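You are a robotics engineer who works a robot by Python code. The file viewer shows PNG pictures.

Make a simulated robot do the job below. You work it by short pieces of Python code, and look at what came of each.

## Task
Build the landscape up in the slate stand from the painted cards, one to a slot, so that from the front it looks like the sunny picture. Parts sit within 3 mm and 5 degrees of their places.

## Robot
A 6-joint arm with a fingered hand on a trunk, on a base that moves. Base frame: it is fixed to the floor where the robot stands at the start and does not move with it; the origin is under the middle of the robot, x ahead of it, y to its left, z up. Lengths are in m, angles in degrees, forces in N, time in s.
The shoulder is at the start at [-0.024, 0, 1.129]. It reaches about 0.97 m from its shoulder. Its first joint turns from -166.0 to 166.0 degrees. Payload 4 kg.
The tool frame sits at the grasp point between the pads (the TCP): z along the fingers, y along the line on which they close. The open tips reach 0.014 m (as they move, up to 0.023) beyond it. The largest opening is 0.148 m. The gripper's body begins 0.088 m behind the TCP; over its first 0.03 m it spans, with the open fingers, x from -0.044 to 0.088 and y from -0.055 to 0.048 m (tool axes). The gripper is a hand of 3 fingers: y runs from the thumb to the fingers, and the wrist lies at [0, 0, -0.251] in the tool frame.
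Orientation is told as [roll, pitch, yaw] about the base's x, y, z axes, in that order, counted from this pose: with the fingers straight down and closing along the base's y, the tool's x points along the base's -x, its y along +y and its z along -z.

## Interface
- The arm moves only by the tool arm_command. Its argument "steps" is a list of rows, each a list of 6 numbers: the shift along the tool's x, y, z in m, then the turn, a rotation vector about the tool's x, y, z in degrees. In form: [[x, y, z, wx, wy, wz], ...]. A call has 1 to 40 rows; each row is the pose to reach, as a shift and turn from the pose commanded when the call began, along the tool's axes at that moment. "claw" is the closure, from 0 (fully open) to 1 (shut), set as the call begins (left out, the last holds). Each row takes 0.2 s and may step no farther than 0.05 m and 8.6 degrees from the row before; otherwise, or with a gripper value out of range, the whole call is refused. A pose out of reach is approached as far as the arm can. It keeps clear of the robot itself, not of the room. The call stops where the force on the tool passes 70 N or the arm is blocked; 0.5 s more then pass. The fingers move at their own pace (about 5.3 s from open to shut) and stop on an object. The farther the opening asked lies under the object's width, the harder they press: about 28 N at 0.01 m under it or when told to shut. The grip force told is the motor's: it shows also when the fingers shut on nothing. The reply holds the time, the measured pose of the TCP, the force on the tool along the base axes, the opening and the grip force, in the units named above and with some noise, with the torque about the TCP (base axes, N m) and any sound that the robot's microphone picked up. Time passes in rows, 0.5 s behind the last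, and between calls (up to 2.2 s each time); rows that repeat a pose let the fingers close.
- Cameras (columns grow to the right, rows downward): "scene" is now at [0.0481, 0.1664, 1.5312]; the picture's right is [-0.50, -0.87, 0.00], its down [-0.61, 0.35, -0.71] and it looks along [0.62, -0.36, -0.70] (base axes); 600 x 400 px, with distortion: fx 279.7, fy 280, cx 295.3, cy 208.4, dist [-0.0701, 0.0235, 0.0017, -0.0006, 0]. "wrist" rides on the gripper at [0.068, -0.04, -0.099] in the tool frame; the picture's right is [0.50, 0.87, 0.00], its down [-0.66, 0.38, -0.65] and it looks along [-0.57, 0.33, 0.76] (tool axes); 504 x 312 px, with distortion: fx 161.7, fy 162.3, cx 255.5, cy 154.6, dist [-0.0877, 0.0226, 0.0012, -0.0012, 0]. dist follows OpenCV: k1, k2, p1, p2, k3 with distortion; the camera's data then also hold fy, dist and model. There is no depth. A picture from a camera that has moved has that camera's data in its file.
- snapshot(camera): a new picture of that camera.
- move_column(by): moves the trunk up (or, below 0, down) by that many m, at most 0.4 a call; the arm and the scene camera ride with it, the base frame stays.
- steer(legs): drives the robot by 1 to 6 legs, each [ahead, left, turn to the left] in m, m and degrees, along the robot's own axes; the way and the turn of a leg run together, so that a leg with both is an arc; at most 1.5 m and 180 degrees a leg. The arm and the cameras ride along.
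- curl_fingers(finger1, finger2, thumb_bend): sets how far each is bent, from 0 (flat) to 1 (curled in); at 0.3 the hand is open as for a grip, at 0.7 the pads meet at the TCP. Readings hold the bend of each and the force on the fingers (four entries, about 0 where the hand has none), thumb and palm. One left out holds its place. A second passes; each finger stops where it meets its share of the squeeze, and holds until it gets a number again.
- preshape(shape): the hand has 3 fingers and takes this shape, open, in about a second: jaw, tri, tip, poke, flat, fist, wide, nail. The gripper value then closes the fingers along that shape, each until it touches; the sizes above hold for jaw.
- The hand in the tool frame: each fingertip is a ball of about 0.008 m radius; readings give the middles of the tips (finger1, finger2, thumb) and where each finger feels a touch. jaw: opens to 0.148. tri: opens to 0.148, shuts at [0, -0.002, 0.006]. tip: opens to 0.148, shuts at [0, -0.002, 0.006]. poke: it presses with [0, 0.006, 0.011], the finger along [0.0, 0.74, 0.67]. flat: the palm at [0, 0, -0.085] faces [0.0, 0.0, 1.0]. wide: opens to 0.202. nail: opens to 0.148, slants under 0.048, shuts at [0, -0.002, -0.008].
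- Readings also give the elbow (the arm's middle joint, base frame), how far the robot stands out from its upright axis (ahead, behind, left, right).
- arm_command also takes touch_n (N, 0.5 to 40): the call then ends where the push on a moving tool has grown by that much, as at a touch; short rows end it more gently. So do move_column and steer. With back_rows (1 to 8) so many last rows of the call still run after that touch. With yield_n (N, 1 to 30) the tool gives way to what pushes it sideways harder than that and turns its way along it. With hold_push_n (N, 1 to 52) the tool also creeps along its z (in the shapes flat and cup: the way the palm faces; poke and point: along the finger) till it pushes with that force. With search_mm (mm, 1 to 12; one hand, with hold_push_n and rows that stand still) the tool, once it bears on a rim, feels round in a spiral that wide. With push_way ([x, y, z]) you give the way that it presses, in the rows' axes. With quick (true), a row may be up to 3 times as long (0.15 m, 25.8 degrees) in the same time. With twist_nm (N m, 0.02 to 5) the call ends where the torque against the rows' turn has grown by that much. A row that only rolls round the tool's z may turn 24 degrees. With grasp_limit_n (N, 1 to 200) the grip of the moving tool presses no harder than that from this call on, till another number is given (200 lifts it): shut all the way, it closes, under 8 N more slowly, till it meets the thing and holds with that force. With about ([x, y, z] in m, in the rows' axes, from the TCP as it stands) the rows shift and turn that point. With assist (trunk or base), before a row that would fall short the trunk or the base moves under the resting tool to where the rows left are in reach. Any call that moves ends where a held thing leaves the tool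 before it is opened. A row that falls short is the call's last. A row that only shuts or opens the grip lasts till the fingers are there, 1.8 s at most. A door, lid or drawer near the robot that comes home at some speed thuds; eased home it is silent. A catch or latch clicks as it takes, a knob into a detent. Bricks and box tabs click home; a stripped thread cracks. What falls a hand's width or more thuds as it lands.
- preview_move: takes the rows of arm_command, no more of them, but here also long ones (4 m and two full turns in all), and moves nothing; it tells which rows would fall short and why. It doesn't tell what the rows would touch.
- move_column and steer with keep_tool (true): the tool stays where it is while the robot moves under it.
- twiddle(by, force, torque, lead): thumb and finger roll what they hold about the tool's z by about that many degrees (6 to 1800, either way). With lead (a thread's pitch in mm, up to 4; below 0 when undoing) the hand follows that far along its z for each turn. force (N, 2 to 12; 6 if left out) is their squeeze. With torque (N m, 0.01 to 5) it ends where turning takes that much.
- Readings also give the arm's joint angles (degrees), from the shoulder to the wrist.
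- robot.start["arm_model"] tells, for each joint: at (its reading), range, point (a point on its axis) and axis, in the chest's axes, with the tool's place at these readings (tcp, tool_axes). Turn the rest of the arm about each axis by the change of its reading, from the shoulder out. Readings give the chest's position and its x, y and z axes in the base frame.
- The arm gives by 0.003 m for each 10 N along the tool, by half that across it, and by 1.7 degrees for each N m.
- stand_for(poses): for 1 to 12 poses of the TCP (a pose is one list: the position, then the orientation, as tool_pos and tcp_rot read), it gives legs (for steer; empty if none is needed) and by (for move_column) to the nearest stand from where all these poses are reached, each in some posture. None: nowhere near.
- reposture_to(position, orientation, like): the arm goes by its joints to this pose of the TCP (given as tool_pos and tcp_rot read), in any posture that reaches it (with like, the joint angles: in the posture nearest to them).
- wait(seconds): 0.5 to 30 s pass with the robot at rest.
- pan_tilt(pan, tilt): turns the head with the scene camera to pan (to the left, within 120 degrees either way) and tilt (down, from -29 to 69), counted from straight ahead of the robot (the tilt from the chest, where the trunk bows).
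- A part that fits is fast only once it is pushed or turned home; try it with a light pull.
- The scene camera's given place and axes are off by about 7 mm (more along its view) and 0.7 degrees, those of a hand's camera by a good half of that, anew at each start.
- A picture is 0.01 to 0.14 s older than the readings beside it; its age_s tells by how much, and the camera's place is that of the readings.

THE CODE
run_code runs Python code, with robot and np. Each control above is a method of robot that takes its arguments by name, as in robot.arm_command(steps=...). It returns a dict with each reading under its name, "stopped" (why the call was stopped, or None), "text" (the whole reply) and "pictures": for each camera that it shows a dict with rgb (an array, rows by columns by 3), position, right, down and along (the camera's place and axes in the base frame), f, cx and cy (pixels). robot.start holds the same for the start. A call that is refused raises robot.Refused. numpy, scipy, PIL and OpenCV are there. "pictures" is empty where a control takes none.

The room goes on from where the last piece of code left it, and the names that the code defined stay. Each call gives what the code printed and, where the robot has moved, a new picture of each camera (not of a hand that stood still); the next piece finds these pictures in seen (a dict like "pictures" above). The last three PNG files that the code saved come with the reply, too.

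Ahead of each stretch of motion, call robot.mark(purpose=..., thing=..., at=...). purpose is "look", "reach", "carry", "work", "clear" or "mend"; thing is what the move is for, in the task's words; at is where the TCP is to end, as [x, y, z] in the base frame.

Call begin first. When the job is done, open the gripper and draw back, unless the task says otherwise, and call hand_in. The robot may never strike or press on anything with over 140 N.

Request:
begin()

```text
The code runs in /workdir/runs/start0.
time: 0.0
tool_pos: [0.2782, -0.2772, 1.1575]
tcp_rot: [0.0, -0.1, 0.0]
force: [0.0, 0.0, -0.1]
moment: [-0.01, 0.01, 0.03]
grip_width: 0.1479
grasp_force: 0.1
shape: jaw
bend: [0.3, 0.3, 0.3]
finger forces: [0.0, 0.0, 0.1, 0.1, 0.0, 0.0]
fingertips: [[0.0709, 0.0403, 0.0054], [-0.0704, 0.0411, 0.0058], [0.0001, -0.0819, 0.0056]]
joint angles: [46.5, 0.4, 0.0, 105.4, 5.8, 69.2, -138.4]
elbow: [0.053, -0.0288, 1.4951]
trunk travel left (down, up): [-0.278, 0.039]
robot x, y, heading: [0.0049, 0.0021, 0.1]
stands out: [0.362, 0.276, 0.361, 0.369]
chest position: [-0.0531, 0.0003, 1.1341]
chest axes: [[0.9916, 0.0, -0.1292], [0.0, 1.0, 0.0], [0.1292, 0.0, 0.9916]]
head pan, tilt: [-29.8, 44.4]
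at 0 s; pictures: scene, wrist
```

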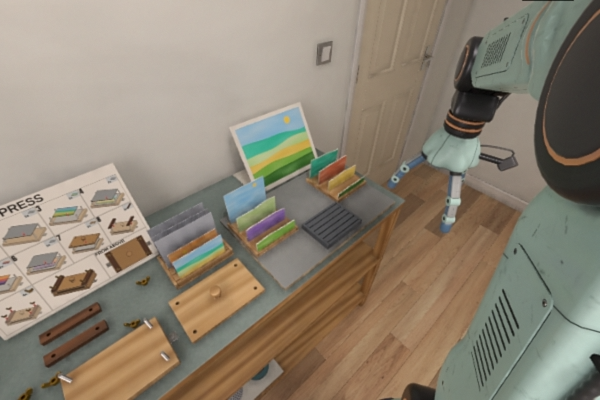

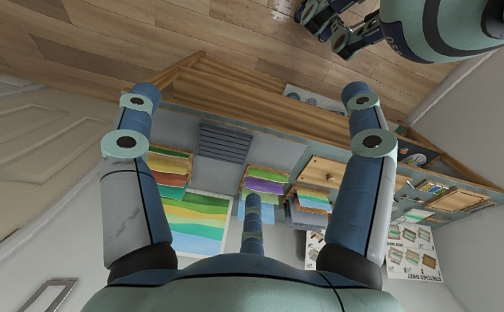

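```python
from PIL import Image
import cv2
print(robot.start.keys())
print(robot.start['text'])
for k,p in robot.start['pictures'].items():
    print(k,{a:b for a,b in p.items() if a!='rgb'})
print(robot.start['arm_model'])
def crop(p,box,s,name):
    im=Image.fromarray(p['rgb'] if isinstance(p,dict) else p).crop(box)
    im=im.resize((int(im.width*s),int(im.height*s)),Image.LANCZOS); im.save(name)
crop(robot.start['pictures']['scene'],(130,90,420,310),4,'a.png')
crop(robot.start['pictures']['wrist'],(120,100,350,270),5,'b.png')
```

```text
dict_keys(['stopped', 'text', 'time', 'tool_pos', 'tcp_rot', 'force', 'moment', 'grip_width', 'grasp_force', 'shape', 'bend', 'finger forces', 'fingertips', 'joint angles', 'elbow', 'trunk travel left (down, up)', 'robot x, y, heading', 'stands out', 'chest position', 'chest axes', 'head pan, tilt', 'pictures', 'arm_model'])
time: 0.0
tool_pos: [0.2782, -0.2772, 1.1575]
tcp_rot: [0.0, -0.1, 0.0]
force: [0.0, 0.0, -0.1]
moment: [-0.01, 0.01, 0.03]
grip_width: 0.1479
grasp_force: 0.1
shape: jaw
bend: [0.3, 0.3, 0.3]
finger forces: [0.0, 0.0, 0.1, 0.1, 0.0, 0.0]
fingertips: [[0.0709, 0.0403, 0.0054], [-0.0704, 0.0411, 0.0058], [0.0001, -0.0819, 0.0056]]
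joint angles: [46.5, 0.4, 0.0, 105.4, 5.8, 69.2, -138.4]
elbow: [0.053, -0.0288, 1.4951]
trunk travel left (down, up): [-0.278, 0.039]
robot x, y, heading: [0.0049, 0.0021, 0.1]
stands out: [0.362, 0.276, 0.361, 0.369]
chest position: [-0.0531, 0.0003, 1.1341]
chest axes: [[0.9916, 0.0, -0.1292], [0.0, 1.0, 0.0], [0.1292, 0.0, 0.9916]]
head pan, tilt: [-29.8, 44.4]
scene {'position': array([0.0481, 0.1664, 1.5312]), 'right': array([-0.4977, -0.8674,  0.    ]), 'down': array([-0.6072,  0.3484, -0.714 ]), 'along': array([ 0.6193, -0.3554, -0.7001]), 'f': 279.7, 'cx': 295.3, 'cy': 208.4, 'fy': 280.0, 'dist': array([-0.0701,  0.0235,  0.0017, -0.0006,  0.    ]), 'model': 'radial', 'age_s': 0.04}
wrist {'position': array([ 0.2107, -0.3175,  1.2573]), 'right': array([-0.5005,  0.8658, -0.    ]), 'down': array([0.6551, 0.3787, 0.6539]), 'along': array([ 0.5661,  0.3273, -0.7566]), 'f': 161.7, 'cx': 255.5, 'cy': 154.6, 'fy': 162.3, 'dist': array([-0.0877,  0.0226,  0.0012, -0.0012,  0.    ]), 'model': 'radial', 'age_s': 0.052}
{'at': [46.53, 0.38, 0.0, 105.42, 5.78, 69.16, -138.35], 'range': [[-164.0, 164.0], [-84.0, 118.0], [0.0, 0.0], [2.0, 147.0], [-164.0, 164.0], [-115.0, 115.0], [-172.0, 172.0]], 'point': [[0.03, 0.0, -0.1675], [0.03, 0.0, 0.0], [0.0305, -0.0005, 0.1123], [0.0579, -0.0294, 0.3741], [0.1382, -0.1141, 0.3806], [0.2938, -0.2782, 0.3167], [0.3028, -0.2782, 0.2472]], 'axis': [[0.0, 0.0, -1.0], [0.7257, 0.688, 0.0], [0.0, 0.0, 0.0], [0.7257, 0.688, 0.0], [0.662, -0.6983, -0.2722], [0.7409, 0.6646, 0.0968], [0.1296, 0.0, -0.9916]], 'slides': [False, False, False, False, False, False, False], 'tcp': [0.3263, -0.2782, 0.0681], 'tool_axes': [[-0.9916, -0.0001, -0.1296], [-0.0001, 1.0, 0.0], [0.1296, 0.0, -0.9916]]}
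at 0 s; pictures: a.png, b.png
```

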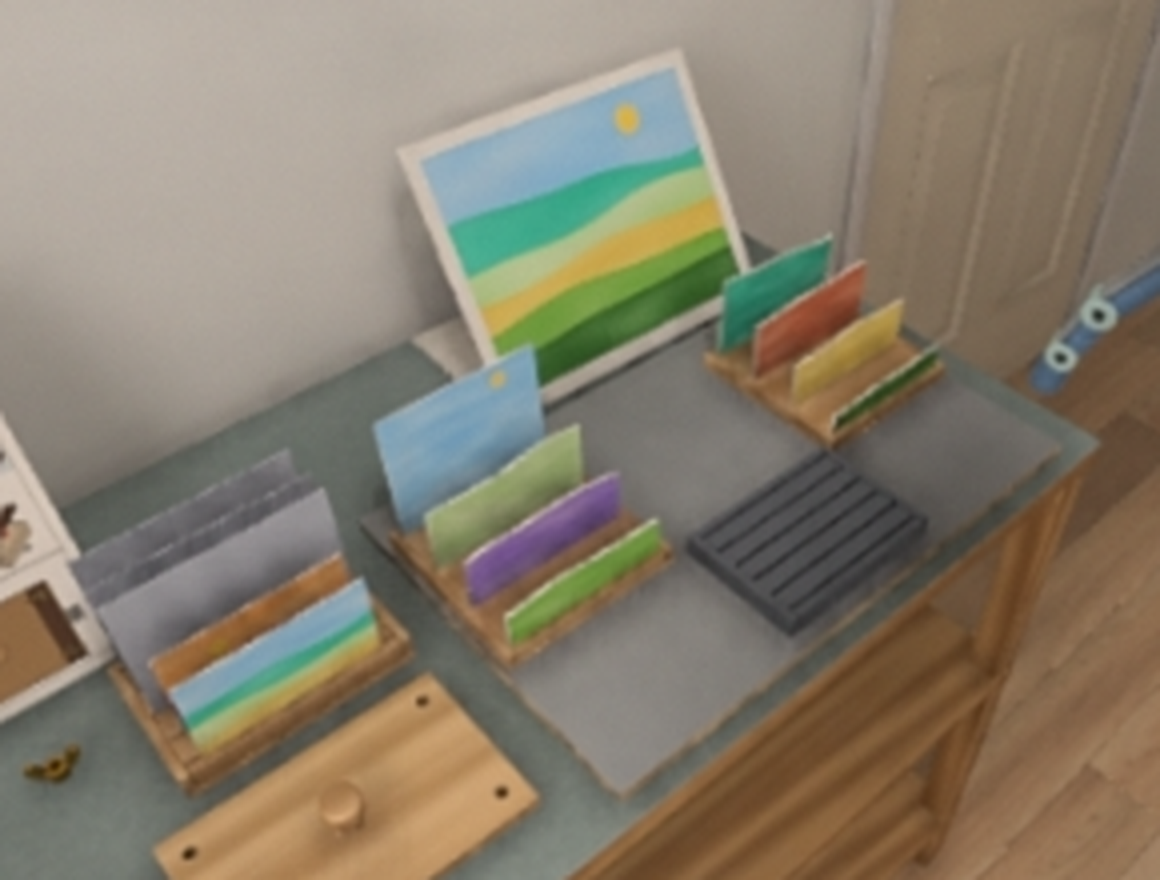

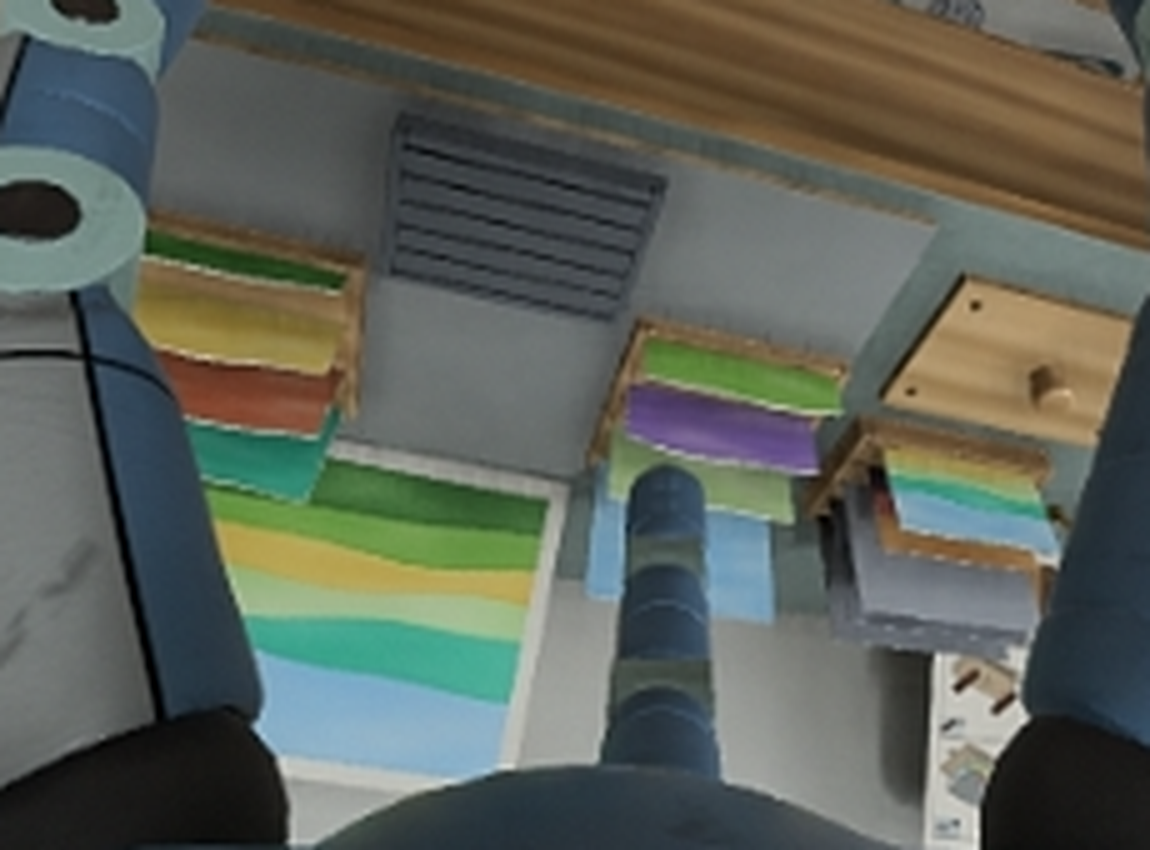

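```python
from scipy.spatial.transform import Rotation as Rot
from scipy.optimize import least_squares
np.set_printoptions(precision=4,suppress=True,linewidth=160)
def Kof(p): return np.array([[p['f'],0,p['cx']],[0,p['fy'],p['cy']],[0,0,1]])
def Rof(p): return np.array([p['right'],p['down'],p['along']])
def ray(p,uv):
    n=cv2.undistortPointsIter(np.array(uv,float).reshape(-1,1,2),Kof(p),np.array(p['dist']),None,None,(3,100,1e-10)).reshape(-1,2)
    d=np.c_[n,np.ones(len(n))]@Rof(p); d/=np.linalg.norm(d,axis=1)[:,None]
    return d if np.ndim(uv)>1 else d[0]
def proj(p,X):
    X=np.asarray(X,float); c=(X.reshape(-1,3)-p['position'])@Rof(p).T
    x=c[:,0]/c[:,2]; y=c[:,1]/c[:,2]; k1,k2,p1,p2,k3=p['dist']; r=x*x+y*y
    s=1+k1*r+k2*r*r+k3*r**3
    u=p['f']*(x*s+2*p1*x*y+p2*(r+2*x*x))+p['cx']; v=p['fy']*(y*s+p1*(r+2*y*y)+2*p2*x*y)+p['cy']
    return np.stack([u,v],-1).reshape(X.shape[:-1]+(2,))
def onz(p,uv,z):
    d=ray(p,uv); t=(z-p['position'][2])/d[...,2]
    return p['position']+d*np.asarray(t)[...,None]
def tri(obs):
    A=np.zeros((3,3));b=np.zeros(3)
    for p,uv in obs:
        d=ray(p,uv);M=np.eye(3)-np.outer(d,d);A+=M;b+=M@p['position']
    X=np.linalg.solve(A,b)
    return X,[np.round(proj(p,X)-uv,1) for p,uv in obs]
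def snap(cam,n=6):
    ps=[robot.snapshot(camera=cam)['pictures'][cam] for i in range(n)]
    q=dict(ps[-1]); q['rgb']=np.mean([p['rgb'].astype(float) for p in ps],0).round().astype(np.uint8)
    for k in ['position','right','down','along']: q[k]=np.mean([p[k] for p in ps],0)
    q['sd']=np.std([p['position'] for p in ps],0)
    return q
S0=snap('scene');W0=snap('wrist')
print(S0['position'],S0['sd'],W0['position'],W0['sd'])
crop(S0,(210,130,380,270),7,'a.png')
crop(W0,(140,110,310,240),7,'b.png')
```

```text
[0.0481 0.1664 1.5312] [0. 0. 0.] [ 0.2107 -0.3175  1.2573] [0. 0. 0.]
at 0 s; pictures: a.png, b.png
```

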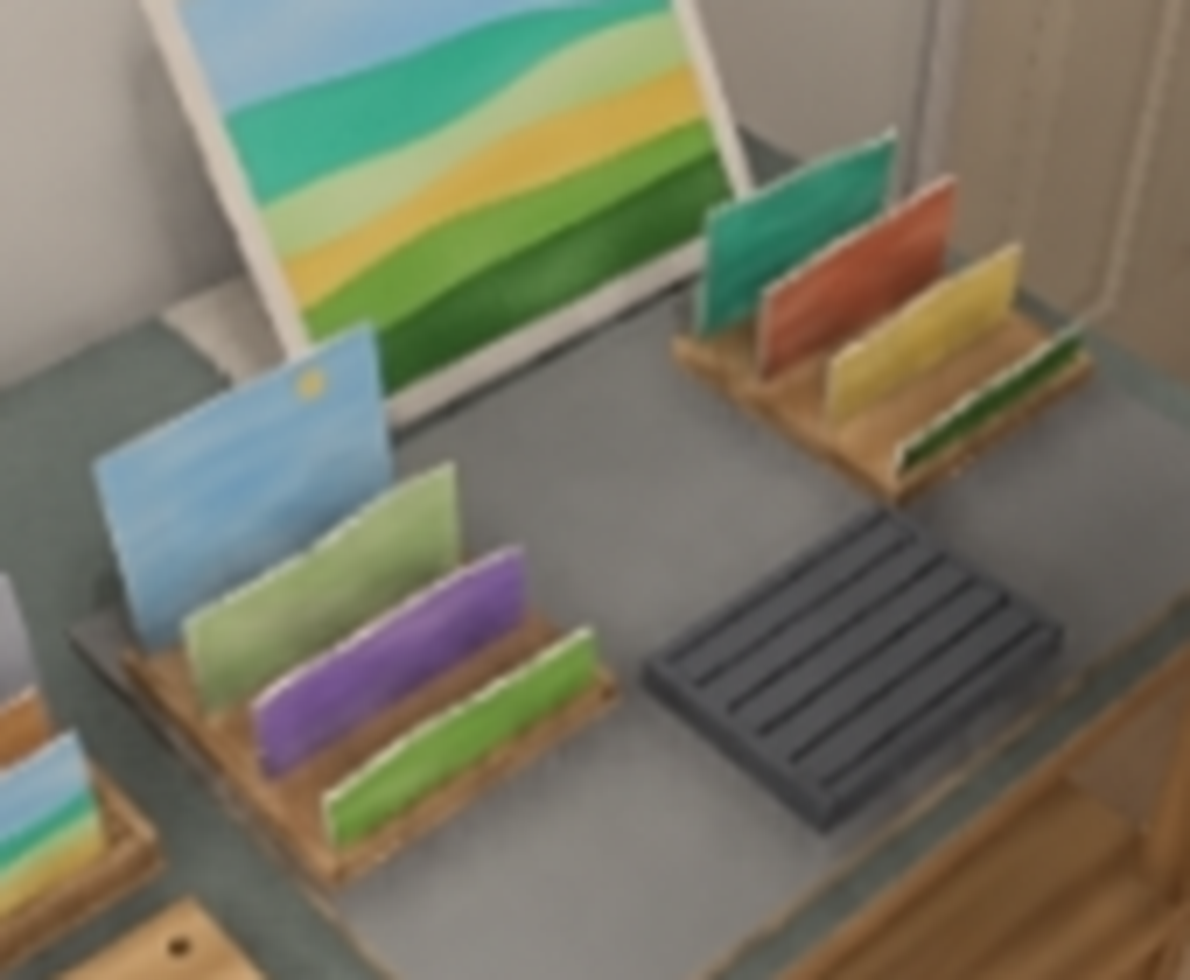

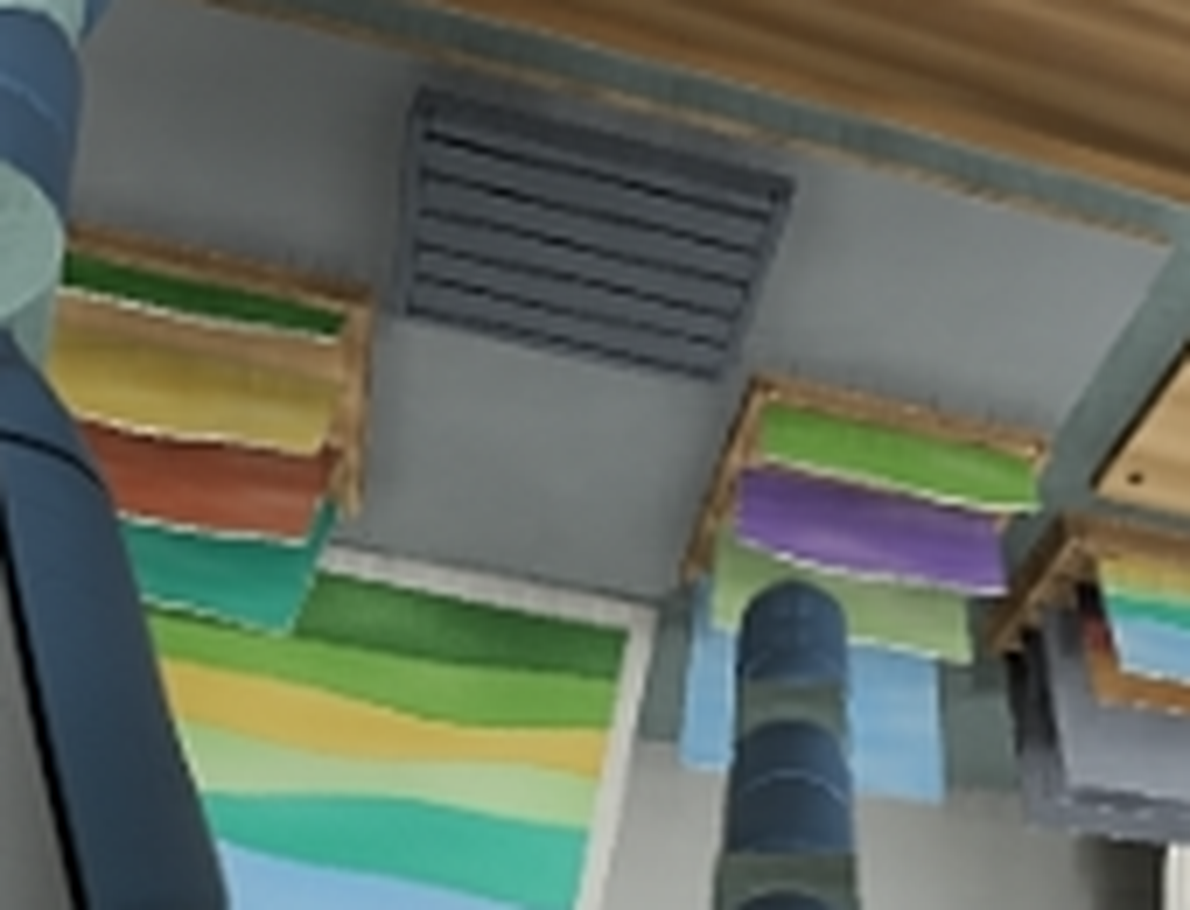

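```python
def cs(u,v,o=(210,130),s=7): return np.array([o[0]+u/s-0.5,o[1]+v/s-0.5])
def cw(u,v,o=(140,110),s=7): return np.array([o[0]+u/s-0.5,o[1]+v/s-0.5])
P={'stand FL bot':((825,832),(795,178)),'stand FR bot':((1062,650),(418,88)),
'slot0 L':((826,786),(770,215)),'slot0 R':((1035,620),(425,133)),
'slot5 L':((668,664),(716,377)),'slot5 R':((885,518),(408,311)),
'sky TL':((95,465),(943,802)),'sky TR':((372,320),(682,765)),
'pale TL':((186,622),(970,662)),'pale TR':((453,463),(714,622)),
'purple TL':((254,705),(1005,594)),'purple TR':((522,546),(738,538)),
'green TL':((326,797),(1038,512)),'green TR':((592,627),(755,458)),
'teal TL':((708,212),(290,632)),'red TL':((763,292),(305,540)),'yel TL':((832,360),(320,453)),'dg TL':((900,447),(335,340)),
'mat FL':(((130+622/4-210)*7,(90+797/4-130)*7),(1168,240)),
'rackL FL':((335,885),(1048,440)),'rackL FR':((620,695),(755,378)),'rackR FL':((897,505),(372,292))}
for k,(a,b) in P.items():
    X,e=tri([(S0,cs(*a)),(W0,cw(*b))]);print(k,X,e)
```

```text
stand FL bot [ 0.4581 -0.1832  0.839 ] [array([0., 0.]), array([-0. ,  0.1])]
stand FR bot [ 0.4917 -0.3429  0.8429] [array([-0.3, -0.7]), array([ 0.4, -0.7])]
slot0 L [ 0.4689 -0.189   0.857 ] [array([-0.1, -0.2]), array([ 0.1, -0.1])]
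slot0 R [ 0.5027 -0.3331  0.8571] [array([-0.1, -0.3]), array([ 0.2, -0.3])]
slot5 L [ 0.5651 -0.166   0.8584] [array([-0.1, -0.4]), array([ 0.2, -0.3])]
slot5 R [ 0.5941 -0.31    0.862 ] [array([-0.1, -0.7]), array([ 0.5, -0.7])]
sky TL [0.6956 0.0447 0.9706] [array([0.1, 0.7]), array([-0.3,  0.6])]
sky TR [ 0.7238 -0.0997  0.9737] [array([0.1, 0.7]), array([-0.3,  0.6])]
pale TL [0.6429 0.0321 0.9151] [array([0.1, 0.6]), array([-0.2,  0.4])]
pale TR [ 0.67   -0.1116  0.9219] [array([0.1, 0.6]), array([-0.3,  0.5])]
purple TL [0.5945 0.022  0.9033] [array([0.1, 0.5]), array([-0.2,  0.4])]
purple TR [ 0.6235 -0.1226  0.9028] [array([0.1, 0.5]), array([-0.2,  0.4])]
green TL [0.548  0.0113 0.8853] [array([0.2, 0.5]), array([-0.2,  0.4])]
green TR [ 0.5813 -0.1348  0.8847] [array([-0.1, -0.3]), array([ 0.2, -0.2])]
teal TL [ 0.7547 -0.3034  0.9456] [array([0. , 0.6]), array([-0.4,  0.5])]
red TL [ 0.7146 -0.3131  0.9181] [array([0. , 0.2]), array([-0.2,  0.2])]
yel TL [ 0.663  -0.3221  0.9055] [array([0. , 0.2]), array([-0.1,  0.2])]
dg TL [ 0.6175 -0.3352  0.8768] [array([0., 0.]), array([0., 0.])]
mat FL [ 0.4069 -0.0069  0.8267] [array([0.2, 0.3]), array([-0.1,  0.3])]
rackL FL [0.5361 0.0171 0.8418] [array([0.2, 0.5]), array([-0.2,  0.4])]
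rackL FR [ 0.5695 -0.1431  0.8442] [array([-0. , -0.1]), array([ 0.1, -0.1])]
rackR FL [ 0.6065 -0.3287  0.8493] [array([-0. , -0.1]), array([ 0.1, -0.1])]
at 0 s; pictures: none, as the robot has not moved
```

```python
yaw=-78
poses=[[0.633,-0.407,0.872,0,0,yaw],[0.565,-0.062,0.88,0,0,yaw],[0.68,-0.395,0.9,0,0,yaw],[0.656,-0.04,0.91,0,0,yaw],[0.77,-0.375,0.935,0,0,yaw],[0.77,-0.375,1.05,0,0,yaw],[0.71,-0.028,0.96,0,0,yaw],[0.71,-0.028,1.08,0,0,yaw],[0.486,-0.261,0.87,0,0,yaw],[0.58,-0.238,0.96,0,0,yaw],[0.58,-0.238,1.1,0,0,yaw]]
r=robot.stand_for(poses=poses);print(r)
crop(W0,(0,0,504,312),2.4,'a.png');crop(S0,(0,0,600,400),2,'b.png')
for uv in [(404,200),(160,400),(280,303)]: print(onz(S0,uv,0.835))
for uv in [(362,305),(320,350)]: print(onz(S0,uv,0.0))
```

```text
{'stopped': None, 'text': 'legs: [[0.225, -0.225, 0.0]]\nby: 0.0', 'legs': [[0.225, -0.225, 0.0]], 'by': 0.0, 'pictures': {}}
[ 0.5021 -0.5593  0.835 ]
[0.3012 0.3549 0.835 ]
[0.3732 0.0267 0.835 ]
[ 0.5122 -0.5488  0.    ]
[ 0.4255 -0.199   0.    ]
at 0 s; pictures: scene, wrist, a.png, b.png
```

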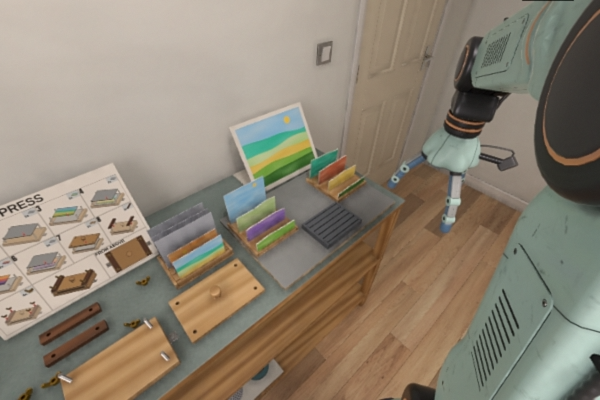

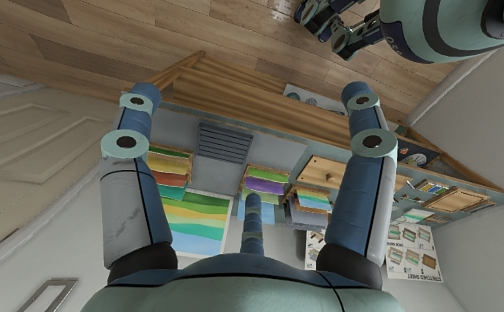

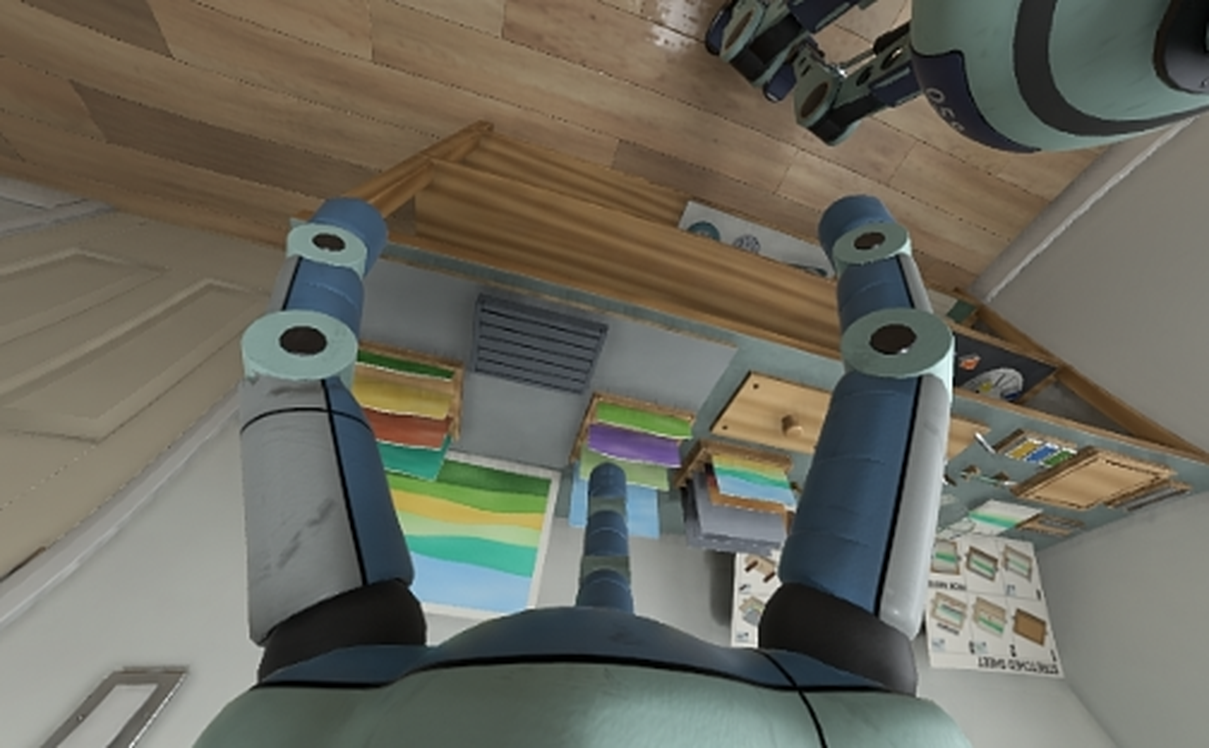

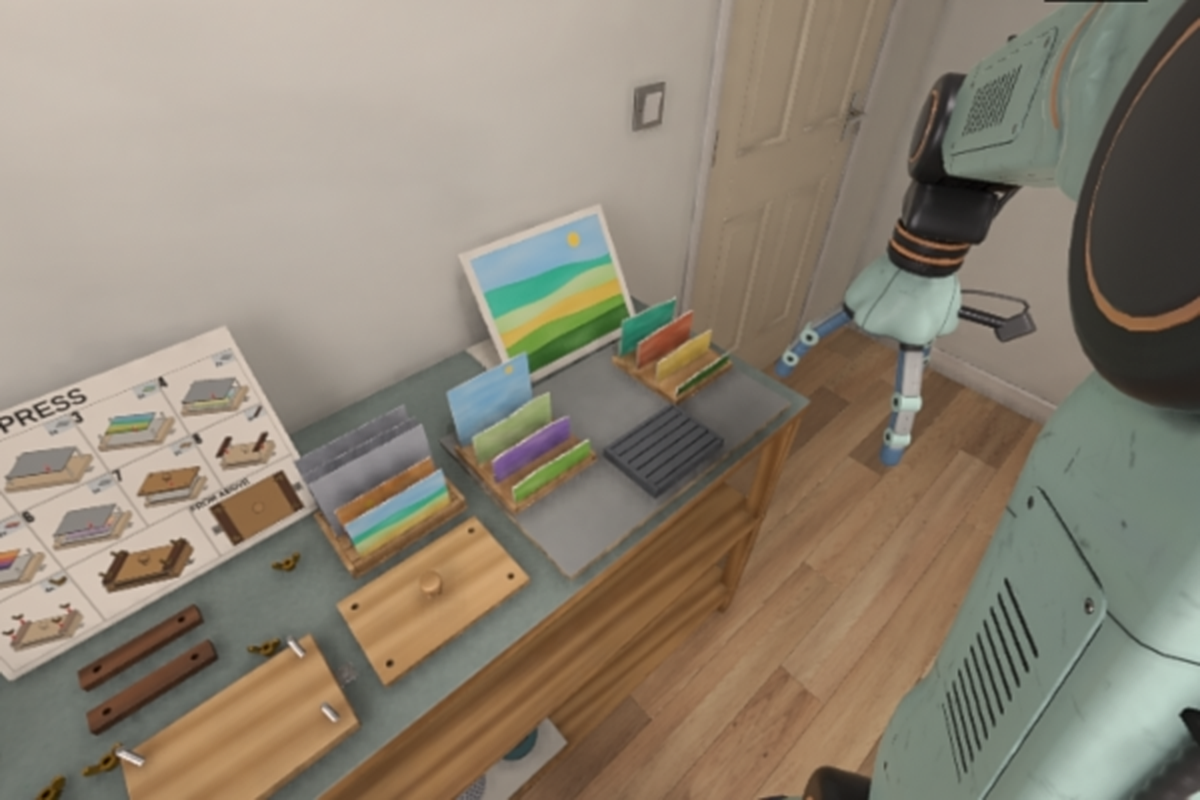

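```python
for uv,zs in [((835/2.4,143/2.4),(0.3,0.4,0.5)),((715/2.4,55/2.4),(0,0.05)),((775/2.4,100/2.4),(0,0.05)),((930/2.4,115/2.4),(0.6,0.7,0.8,0.9)),((1000/2.4,150/2.4),(0.7,0.8,0.9))]:
    print([onz(W0,uv,z) for z in zs])
AM=robot.start['arm_model']
def fk(q):
    R=np.eye(3);t=np.zeros(3)
    for i in range(7):
        ax=np.array(AM['axis'][i]);
        if not ax.any(): continue
        Ri=Rot.from_rotvec(ax/np.linalg.norm(ax)*np.radians(q[i]-AM['at'][i])).as_matrix();p=np.array(AM['point'][i])
        t=t+R@(p-Ri@p);R=R@Ri
    return R@np.array(AM['tcp'])+t,R@np.array(AM['tool_axes']).T
R0=np.diag([-1.,1,-1])
def Rtool(rpy): return Rot.from_euler('xyz',rpy,degrees=True).as_matrix()@R0
def ik(pose,base):
    Rb=Rot.from_euler('z',base[2],degrees=True).as_matrix()
    Rc=Rb@np.array(robot.start['chest axes']).T; pc=Rb@np.array(robot.start['chest position'])+[base[0],base[1],0]
    def f(q):
        p,R=fk(q); return np.r_[(Rc@p+pc-pose[:3]),0.2*Rot.from_matrix((Rc@R).T@Rtool(pose[3:])).as_rotvec(),q[2]*1e-3]
    s=least_squares(f,[10,20,0,90,0,60,-80]);return np.round(s.x),round(np.linalg.norm(s.fun),4)
for p in poses: print(p[:3],*ik(np.array(p),(0.17,-0.27,12)))
print(tri([(S0,(130+400/4-.5,90+152/4-.5)),(W0,(120+495/5,100+830/5))]))
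print(tri([(S0,cs(716,150)),(W0,cw(100,550))]))
print(onz(S0,cs(400,435),0.84),onz(S0,cs(700,275),0.84))
```

```text
[array([0.0918, 0.1906, 0.3   ]), array([0.1042, 0.1375, 0.4   ]), array([0.1166, 0.0844, 0.5   ])]
[array([ 0.0775, -0.0867,  0.    ]), array([ 0.0828, -0.0959,  0.05  ])]
[array([0.0702, 0.1198, 0.    ]), array([0.0758, 0.1024, 0.05  ])]
[array([0.0241, 0.1256, 0.6   ]), array([0.0525, 0.0582, 0.7   ]), array([ 0.0809, -0.0092,  0.8   ]), array([ 0.1092, -0.0766,  0.9   ])]
[array([0.0244, 0.1792, 0.7   ]), array([0.0578, 0.0901, 0.8   ]), array([0.0913, 0.001 , 0.9   ])]
[0.633, -0.407, 0.872] [ 27.  35.  -0. 104.   6.  35. -32.] 0.0
[0.565, -0.062, 0.88] [-15.  30.  -0. 111.  -4.  31.  18.] 0.0
[0.68, -0.395, 0.9] [ 25.  36.   0.  94.   5.  43. -28.] 0.0
[0.656, -0.04, 0.91] [-13.  36.   0.  91.  -2.  46.  14.] 0.0
[0.77, -0.375, 0.935] [ 22.  45.   0.  70.   3.  59. -23.] 0.0
[0.77, -0.375, 1.05] [ 22.  38.  -0.  63.   3.  72. -23.] 0.0
[0.71, -0.028, 0.96] [-12.  40.  -0.  74.  -2.  59.  13.] 0.0
[0.71, -0.028, 1.08] [-12.  33.  -0.  66.  -2.  74.  13.] 0.0
[0.486, -0.261, 0.87] [ 10.  21.   0. 136.   5.  16. -14.] 0.0
[0.58, -0.238, 0.96] [  7.  17.  -0. 117.   2.  39.  -9.] 0.0
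[0.58, -0.238, 1.1] [  8.   5.   0. 108.   1.  60.  -8.] 0.0
(array([ 0.9128, -0.0731,  1.0741]), [array([ 0.3, -2.1]), array([ 1.1, -1.7])])
(array([ 0.9372, -0.4289,  0.8326]), [array([-0. ,  2.1]), array([-1.5,  1.7])])
[ 0.7913 -0.1357  0.84  ] [ 0.8331 -0.3518  0.84  ]
at 0 s; pictures: none, as the robot has not moved
```

```python
robot.mark(purpose="reach",thing="dark green card",at=[0.495,-0.482,1.157])
r=robot.steer(legs=[[0.132,-0.285,12]]);print(r['text'])
S1=snap('scene');W1=snap('wrist')
print(S1['position'],W1['position'])
crop(S1,(120,110,420,360),4,'a.png');crop(W1,(0,0,504,312),2.4,'b.png')
```

```text
time: 3.5
tool_pos: [0.4901, -0.4882, 1.1574]
tcp_rot: [0.1, 0.1, 12.0]
force: [-0.9, 0.8, -0.1]
moment: [-0.02, -0.03, -0.01]
grip_width: 0.1479
grasp_force: 0.0
shape: jaw
bend: [0.3, 0.3, 0.3]
finger forces: [0.0, 0.0, 0.1, 0.1, 0.0, 0.0]
fingertips: [[0.0709, 0.0403, 0.0054], [-0.0704, 0.0411, 0.0058], [0.0001, -0.0819, 0.0056]]
joint angles: [46.5, 0.4, 0.0, 105.4, 5.8, 69.2, -138.4]
elbow: [0.2167, -0.293, 1.4984]
trunk travel left (down, up): [-0.278, 0.039]
robot x, y, heading: [0.1604, -0.2733, 11.8]
stands out: [0.362, 0.276, 0.36, 0.369]
chest position: [0.1087, -0.2841, 1.133]
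chest axes: [[0.9702, 0.205, -0.1293], [-0.2067, 0.9784, 0.0002], [0.1265, 0.0265, 0.9916]]
head pan, tilt: [-29.8, 44.4]
[ 0.1731 -0.1008  1.5312] [ 0.4312 -0.5416  1.2575]
at 3 s; pictures: scene, wrist, a.png, b.png
```

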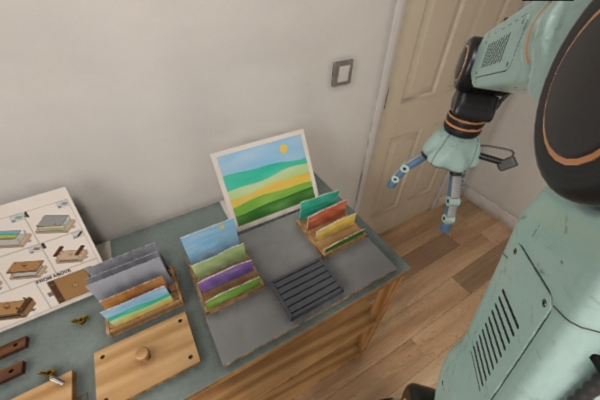

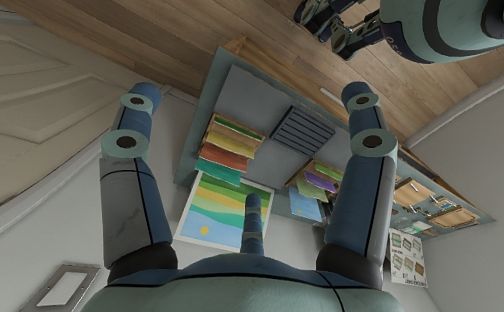

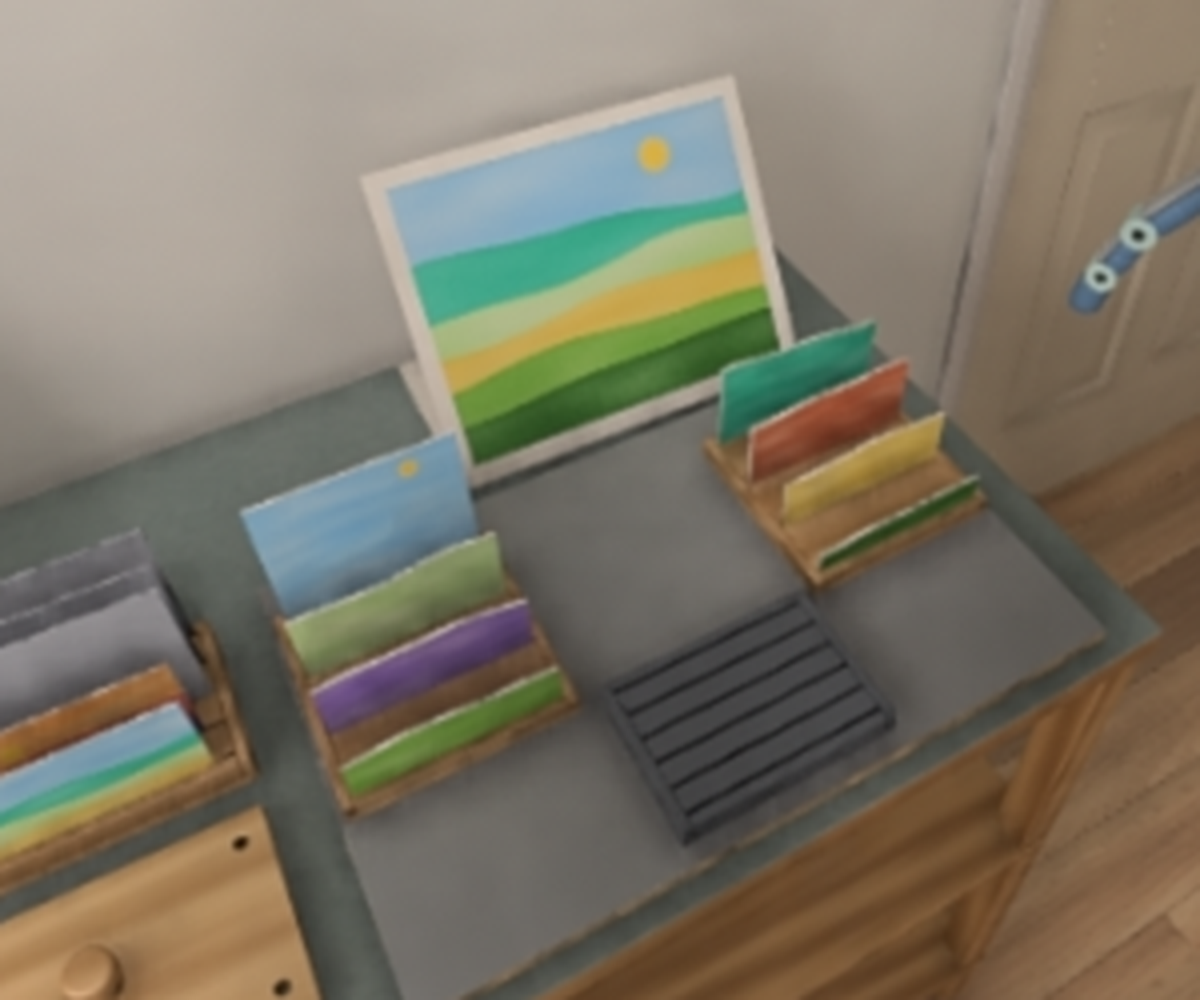

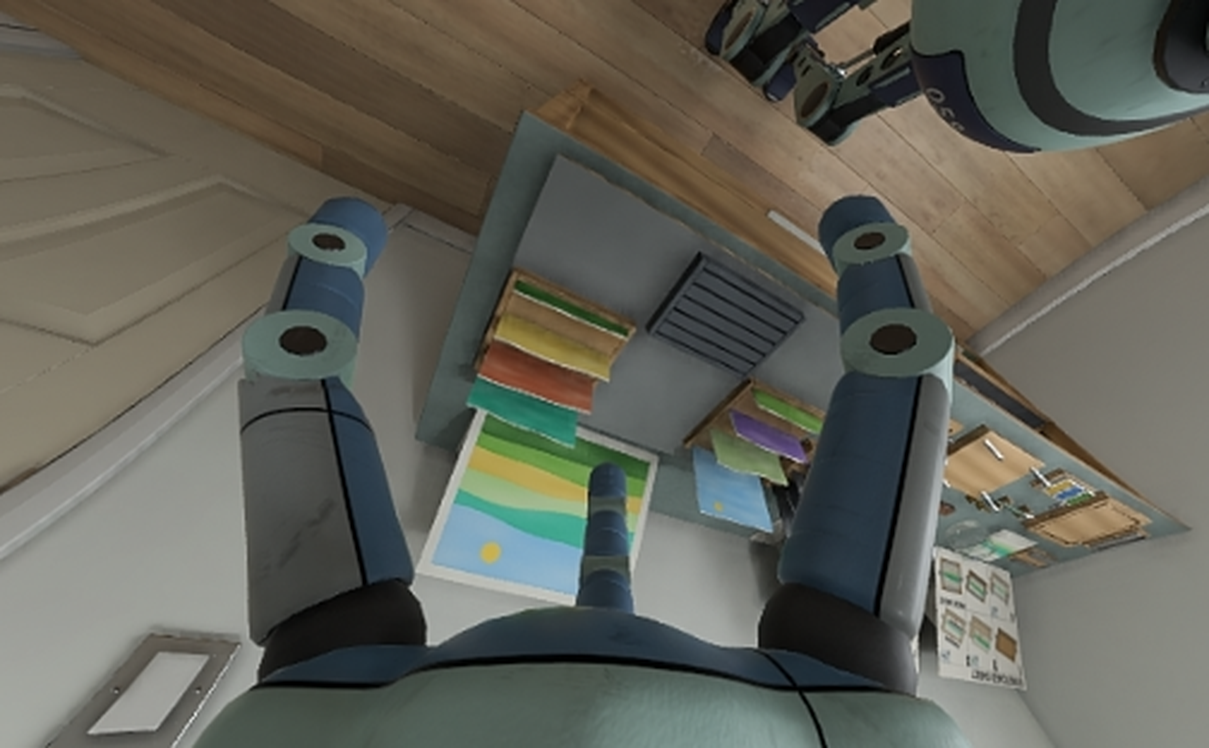

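```python
last=r
crop(S1,(260,180,380,330),8,'a.png');crop(W1,(185,95,345,230),7,'b.png');crop(S1,(170,205,290,325),8,'c.png')
print(robot.snapshot(camera='wrist')['text'])
```

```text
taken
at 3 s; pictures: a.png, b.png, c.png
```

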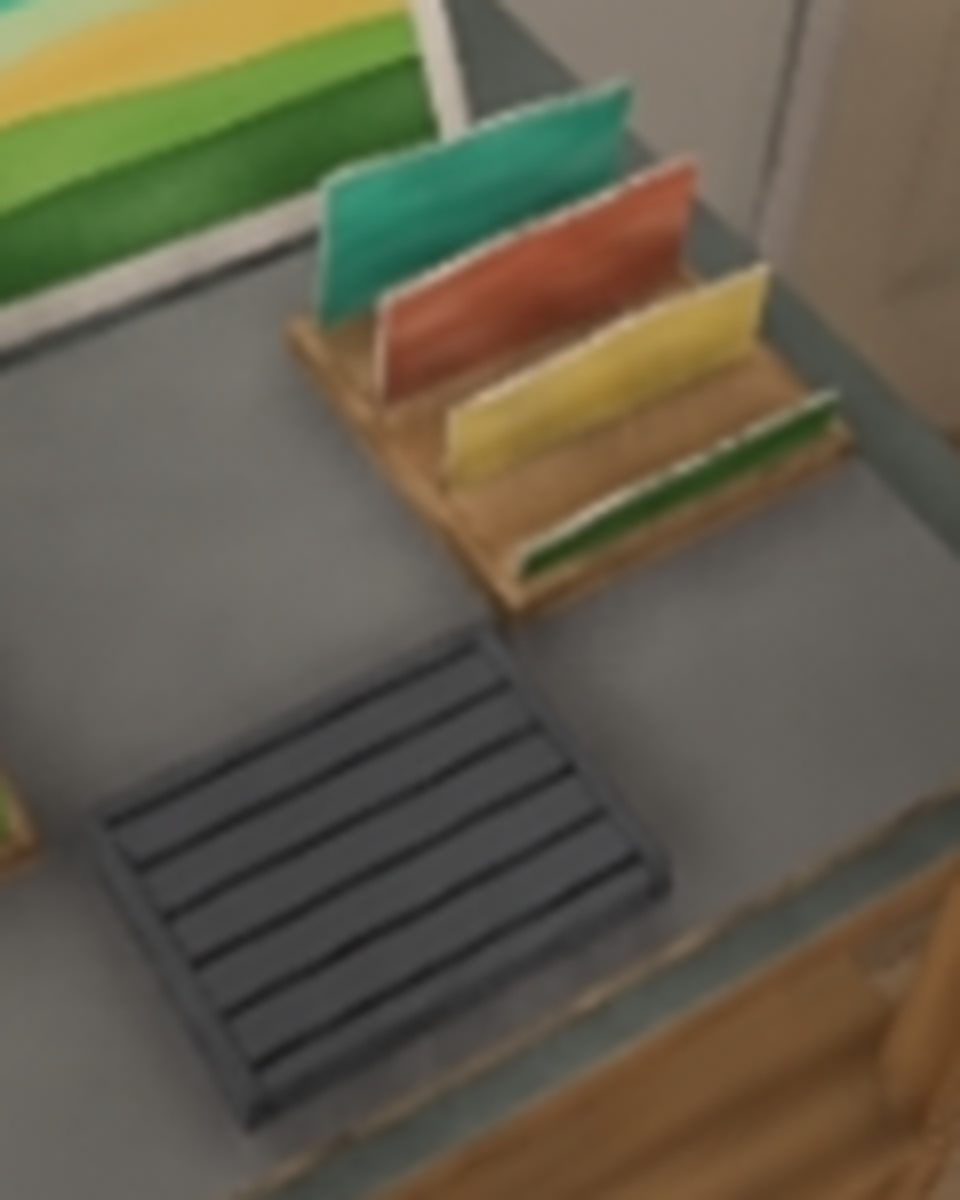

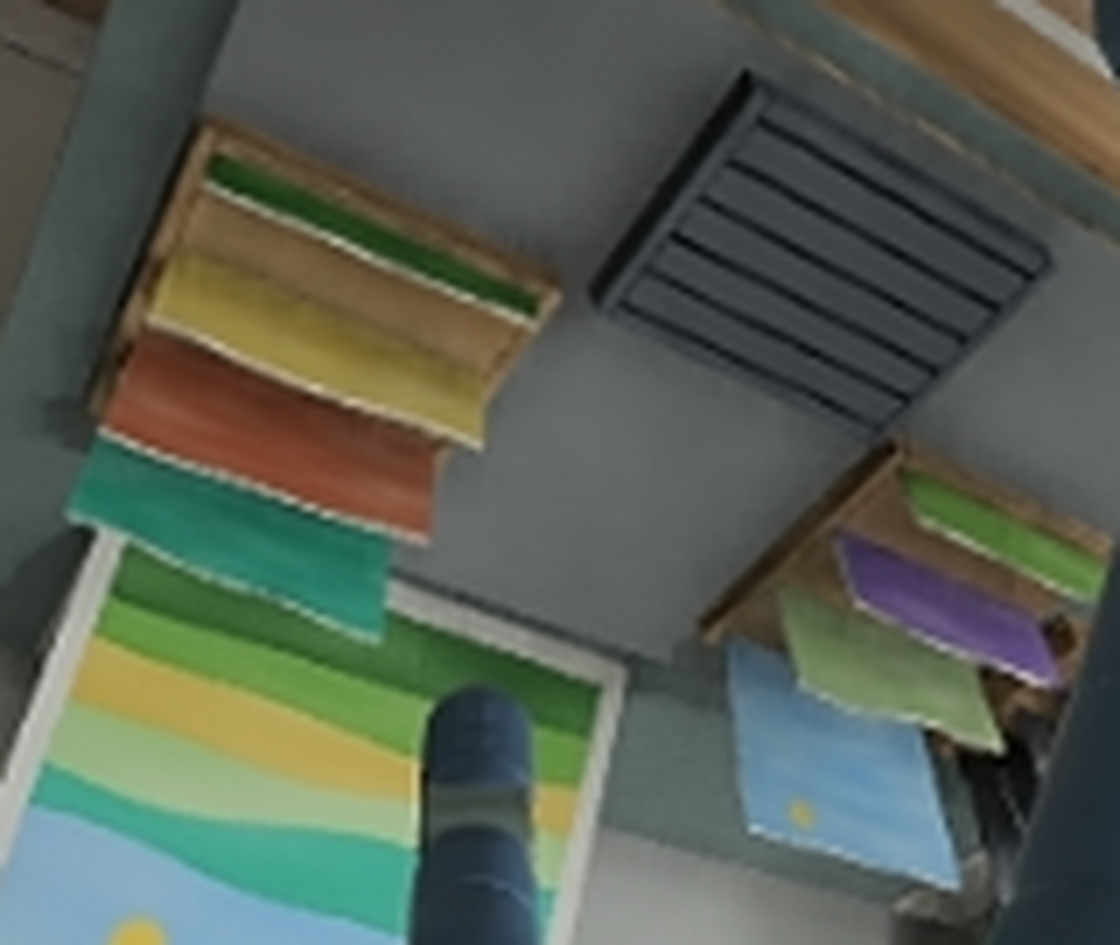

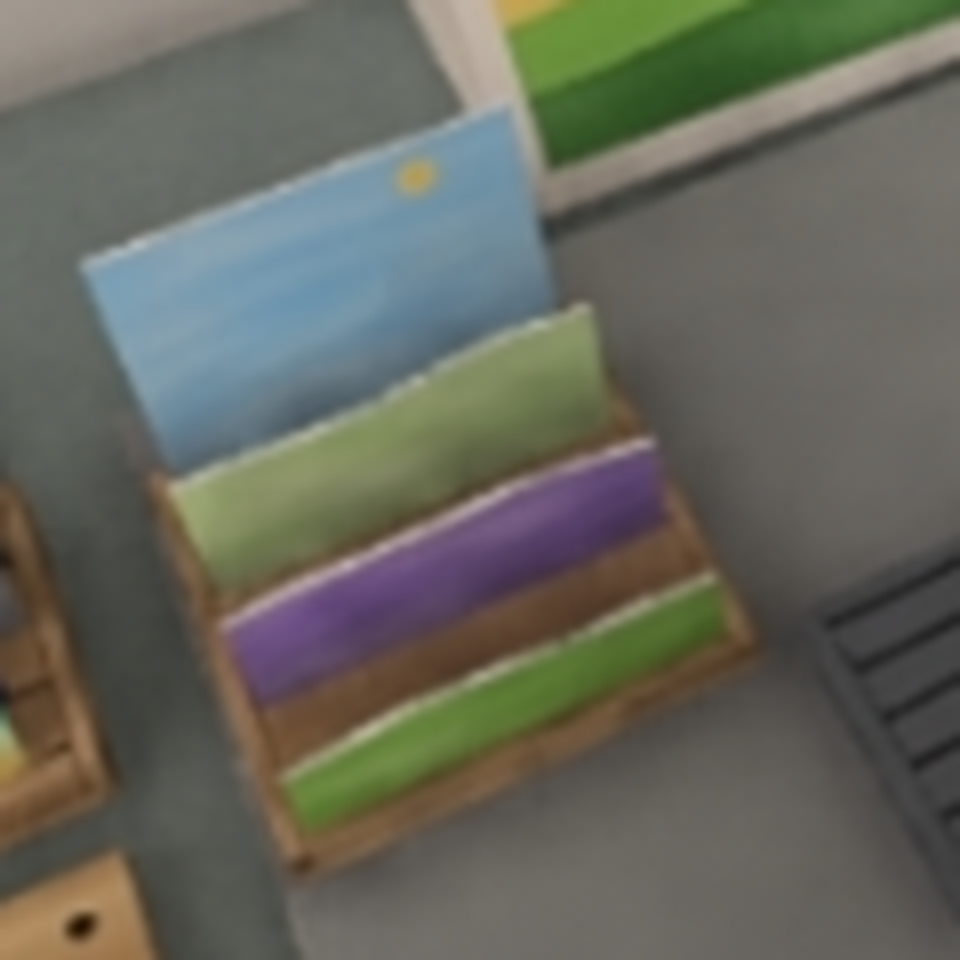

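```python
V={'S0':S0,'W0':W0,'S1':S1,'W1':W1}
OBS=[]
for k,(a,b) in P.items():
    if k.startswith(('mat','rack','stand')): continue
    OBS+= [(k,'S0',cs(*a)),(k,'W0',cw(*b))]
for k,a in {'teal TR':(893,130),'red TR':(954,175),'yel TR':(1020,244),'dg TR':(1083,321)}.items(): OBS.append((k,'S0',cs(*a)))
for k,a in {'teal TL':(325,183),'teal TR':(630,81),'red TL':(382,297),'red TR':(696,159),'yel TL':(451,413),'yel TR':(769,265),'dg TL':(518,554),'dg TR':(836,393),'slot0 L':(252,1067),'slot0 R':(640,854),'slot5 L':(107,824),'slot5 R':(478,641)}.items(): OBS.append((k,'S1',cs(*a,o=(260,180),s=8)))
for k,a in {'sky TL':(82,263),'sky TR':(510,104),'pale TL':(171,488),'pale TR':(590,305),'purple TL':(222,627),'purple TR':(654,440),'green TL':(282,779),'green TR':(717,576)}.items(): OBS.append((k,'S1',cs(*a,o=(170,205),s=8)))
for k,a in {'dg TR':(205,183),'dg TL':(535,324),'yel TR':(147,320),'yel TL':(482,447),'red TR':(99,430),'red TL':(429,543),'teal TR':(66,517),'teal TL':(381,640),'slot0 R':(760,118),'slot0 L':(1031,279),'slot5 R':(620,305),'slot5 L':(878,428),'sky TR':(750,830),'sky TL':(961,888),'pale TR':(800,685),'pale TL':(1003,750),'purple TR':(855,603),'purple TL':(1063,686),'green TR':(917,520)}.items(): OBS.append((k,'W1',cs(*a,o=(185,95),s=7)))
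def corr(p,c):
    q=dict(p);R=Rof(p);U,_,Vt=np.linalg.svd(R);R=U@Vt
    q['position']=p['position']+c[:3]@R
    R2=Rot.from_rotvec(c[3:6]).as_matrix().T@R
    q['right'],q['down'],q['along']=R2;return q
def ba(OBS):
    names=sorted({o[0] for o in OBS})
    X0=np.array([tri([(V[v],uv) for k,v,uv in OBS if k==n])[0] for n in names])
    def f(x):
        C={v:corr(V[v],x[:6] if v[0]=='S' else x[6:12]) for v in V};X=x[12:].reshape(-1,3)
        e=[(proj(C[v],X[names.index(k)])-uv)/0.3 for k,v,uv in OBS]
        return np.r_[np.ravel(e),x[:3]/0.005,x[3:6]/0.008,x[6:9]/0.003,x[9:12]/0.005]
    s=least_squares(f,np.r_[np.zeros(12),X0.ravel()],loss='soft_l1')
    cov=np.linalg.inv(s.jac.T@s.jac);sd=np.sqrt(np.diag(cov))
    print('rms',np.sqrt(np.mean(s.fun**2)),s.x[:12],sd[:15])
    return s.x[:6],s.x[6:12],dict(zip(names,s.x[12:].reshape(-1,3)))
cS,cW,X=ba(OBS)
for n in ['dg','green','yel','pale','teal','sky','purple','red']:
    a,b=X[n+' TL'],X[n+' TR'];print(n,a,b,(a+b)/2,round(np.linalg.norm((a-b)[:2]),4),round(np.degrees(np.arctan2(-(a-b)[0],(a-b)[1])),2))
for n in ['slot0','slot5']:
    a,b=X[n+' L'],X[n+' R'];print(n,a,b,(a+b)/2,round(np.linalg.norm((a-b)[:2]),4),round(np.degrees(np.arctan2(-(a-b)[0],(a-b)[1])),2))
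def rect(p,o,eu,ev,ur,vr,res):
    u=np.arange(ur[0],ur[1],res);v=np.arange(vr[0],vr[1],res)
    G=np.asarray(o)+u[None,:,None]*np.asarray(eu)+v[:,None,None]*np.asarray(ev)
    m=proj(p,G).astype(np.float32);return cv2.remap(p['rgb'],m[...,0],m[...,1],cv2.INTER_CUBIC)
rows=[]
for n in ['teal','pale','yel','green','dg','purple','red']:
    a,b=X[n+' TL'],X[n+' TR'];e=(b-a)*[1,1,0];e/=np.linalg.norm(e)
    rows.append(np.hstack([rect(corr(V[v],cS),(a+b)/2,e,[0,0,-1],(-.085,.085),(-.02,.02),0.0003) for v in ['S0','S1']]))
Image.fromarray(np.vstack(rows)).save('a.png')
src=np.float32([cs(385,188,(120,110),4),cs(724,95,(120,110),4),cs(785,362,(120,110),4),cs(475,465,(120,110),4)])
H=cv2.getPerspectiveTransform(src,np.float32([[0,0],[600,0],[600,500],[0,500]]))
Image.fromarray(cv2.warpPerspective(S1['rgb'],H,(600,500),flags=cv2.INTER_CUBIC)).save('b.png')
```

```text
rms 0.7124680349019564 [-0.0013 -0.0009 -0.0001 -0.004  -0.0075 -0.0201  0.0005 -0.0005 -0.0001 -0.0005 -0.0011 -0.0002] [0.0037 0.0033 0.0029 0.0032 0.0041 0.004  0.0026 0.0028 0.0026 0.0044 0.0031 0.0023 0.0026 0.0029 0.0036]
dg [ 0.6344 -0.3363  0.8608] [ 0.6664 -0.482   0.869 ] [ 0.6504 -0.4092  0.8649] 0.1492 12.38
green [0.5516 0.0168 0.8783] [ 0.5853 -0.1291  0.8789] [ 0.5685 -0.0561  0.8786] 0.1497 13.02
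yel [ 0.6828 -0.3239  0.8901] [ 0.716  -0.471   0.8957] [ 0.6994 -0.3974  0.8929] 0.1508 12.7
pale [0.6493 0.0394 0.9067] [ 0.6825 -0.1065  0.9115] [ 0.6659 -0.0336  0.9091] 0.1496 12.82
teal [ 0.7765 -0.303   0.9306] [ 0.8115 -0.4485  0.9204] [ 0.794  -0.3757  0.9255] 0.1496 13.53
sky [0.7042 0.0526 0.9626] [ 0.7369 -0.0935  0.964 ] [ 0.7205 -0.0204  0.9633] 0.1497 12.6
purple [0.5999 0.0283 0.8951] [ 0.634  -0.1181  0.8931] [ 0.6169 -0.0449  0.8941] 0.1504 13.1
red [ 0.7329 -0.3126  0.9055] [ 0.7664 -0.46    0.9119] [ 0.7496 -0.3863  0.9087] 0.1511 12.8
slot0 [ 0.4755 -0.1864  0.8496] [ 0.5096 -0.3333  0.8501] [ 0.4925 -0.2599  0.8499] 0.1508 13.05
slot5 [ 0.5745 -0.1629  0.8476] [ 0.6077 -0.3105  0.8503] [ 0.5911 -0.2367  0.8489] 0.1513 12.7
at 3 s; pictures: a.png, b.png
```

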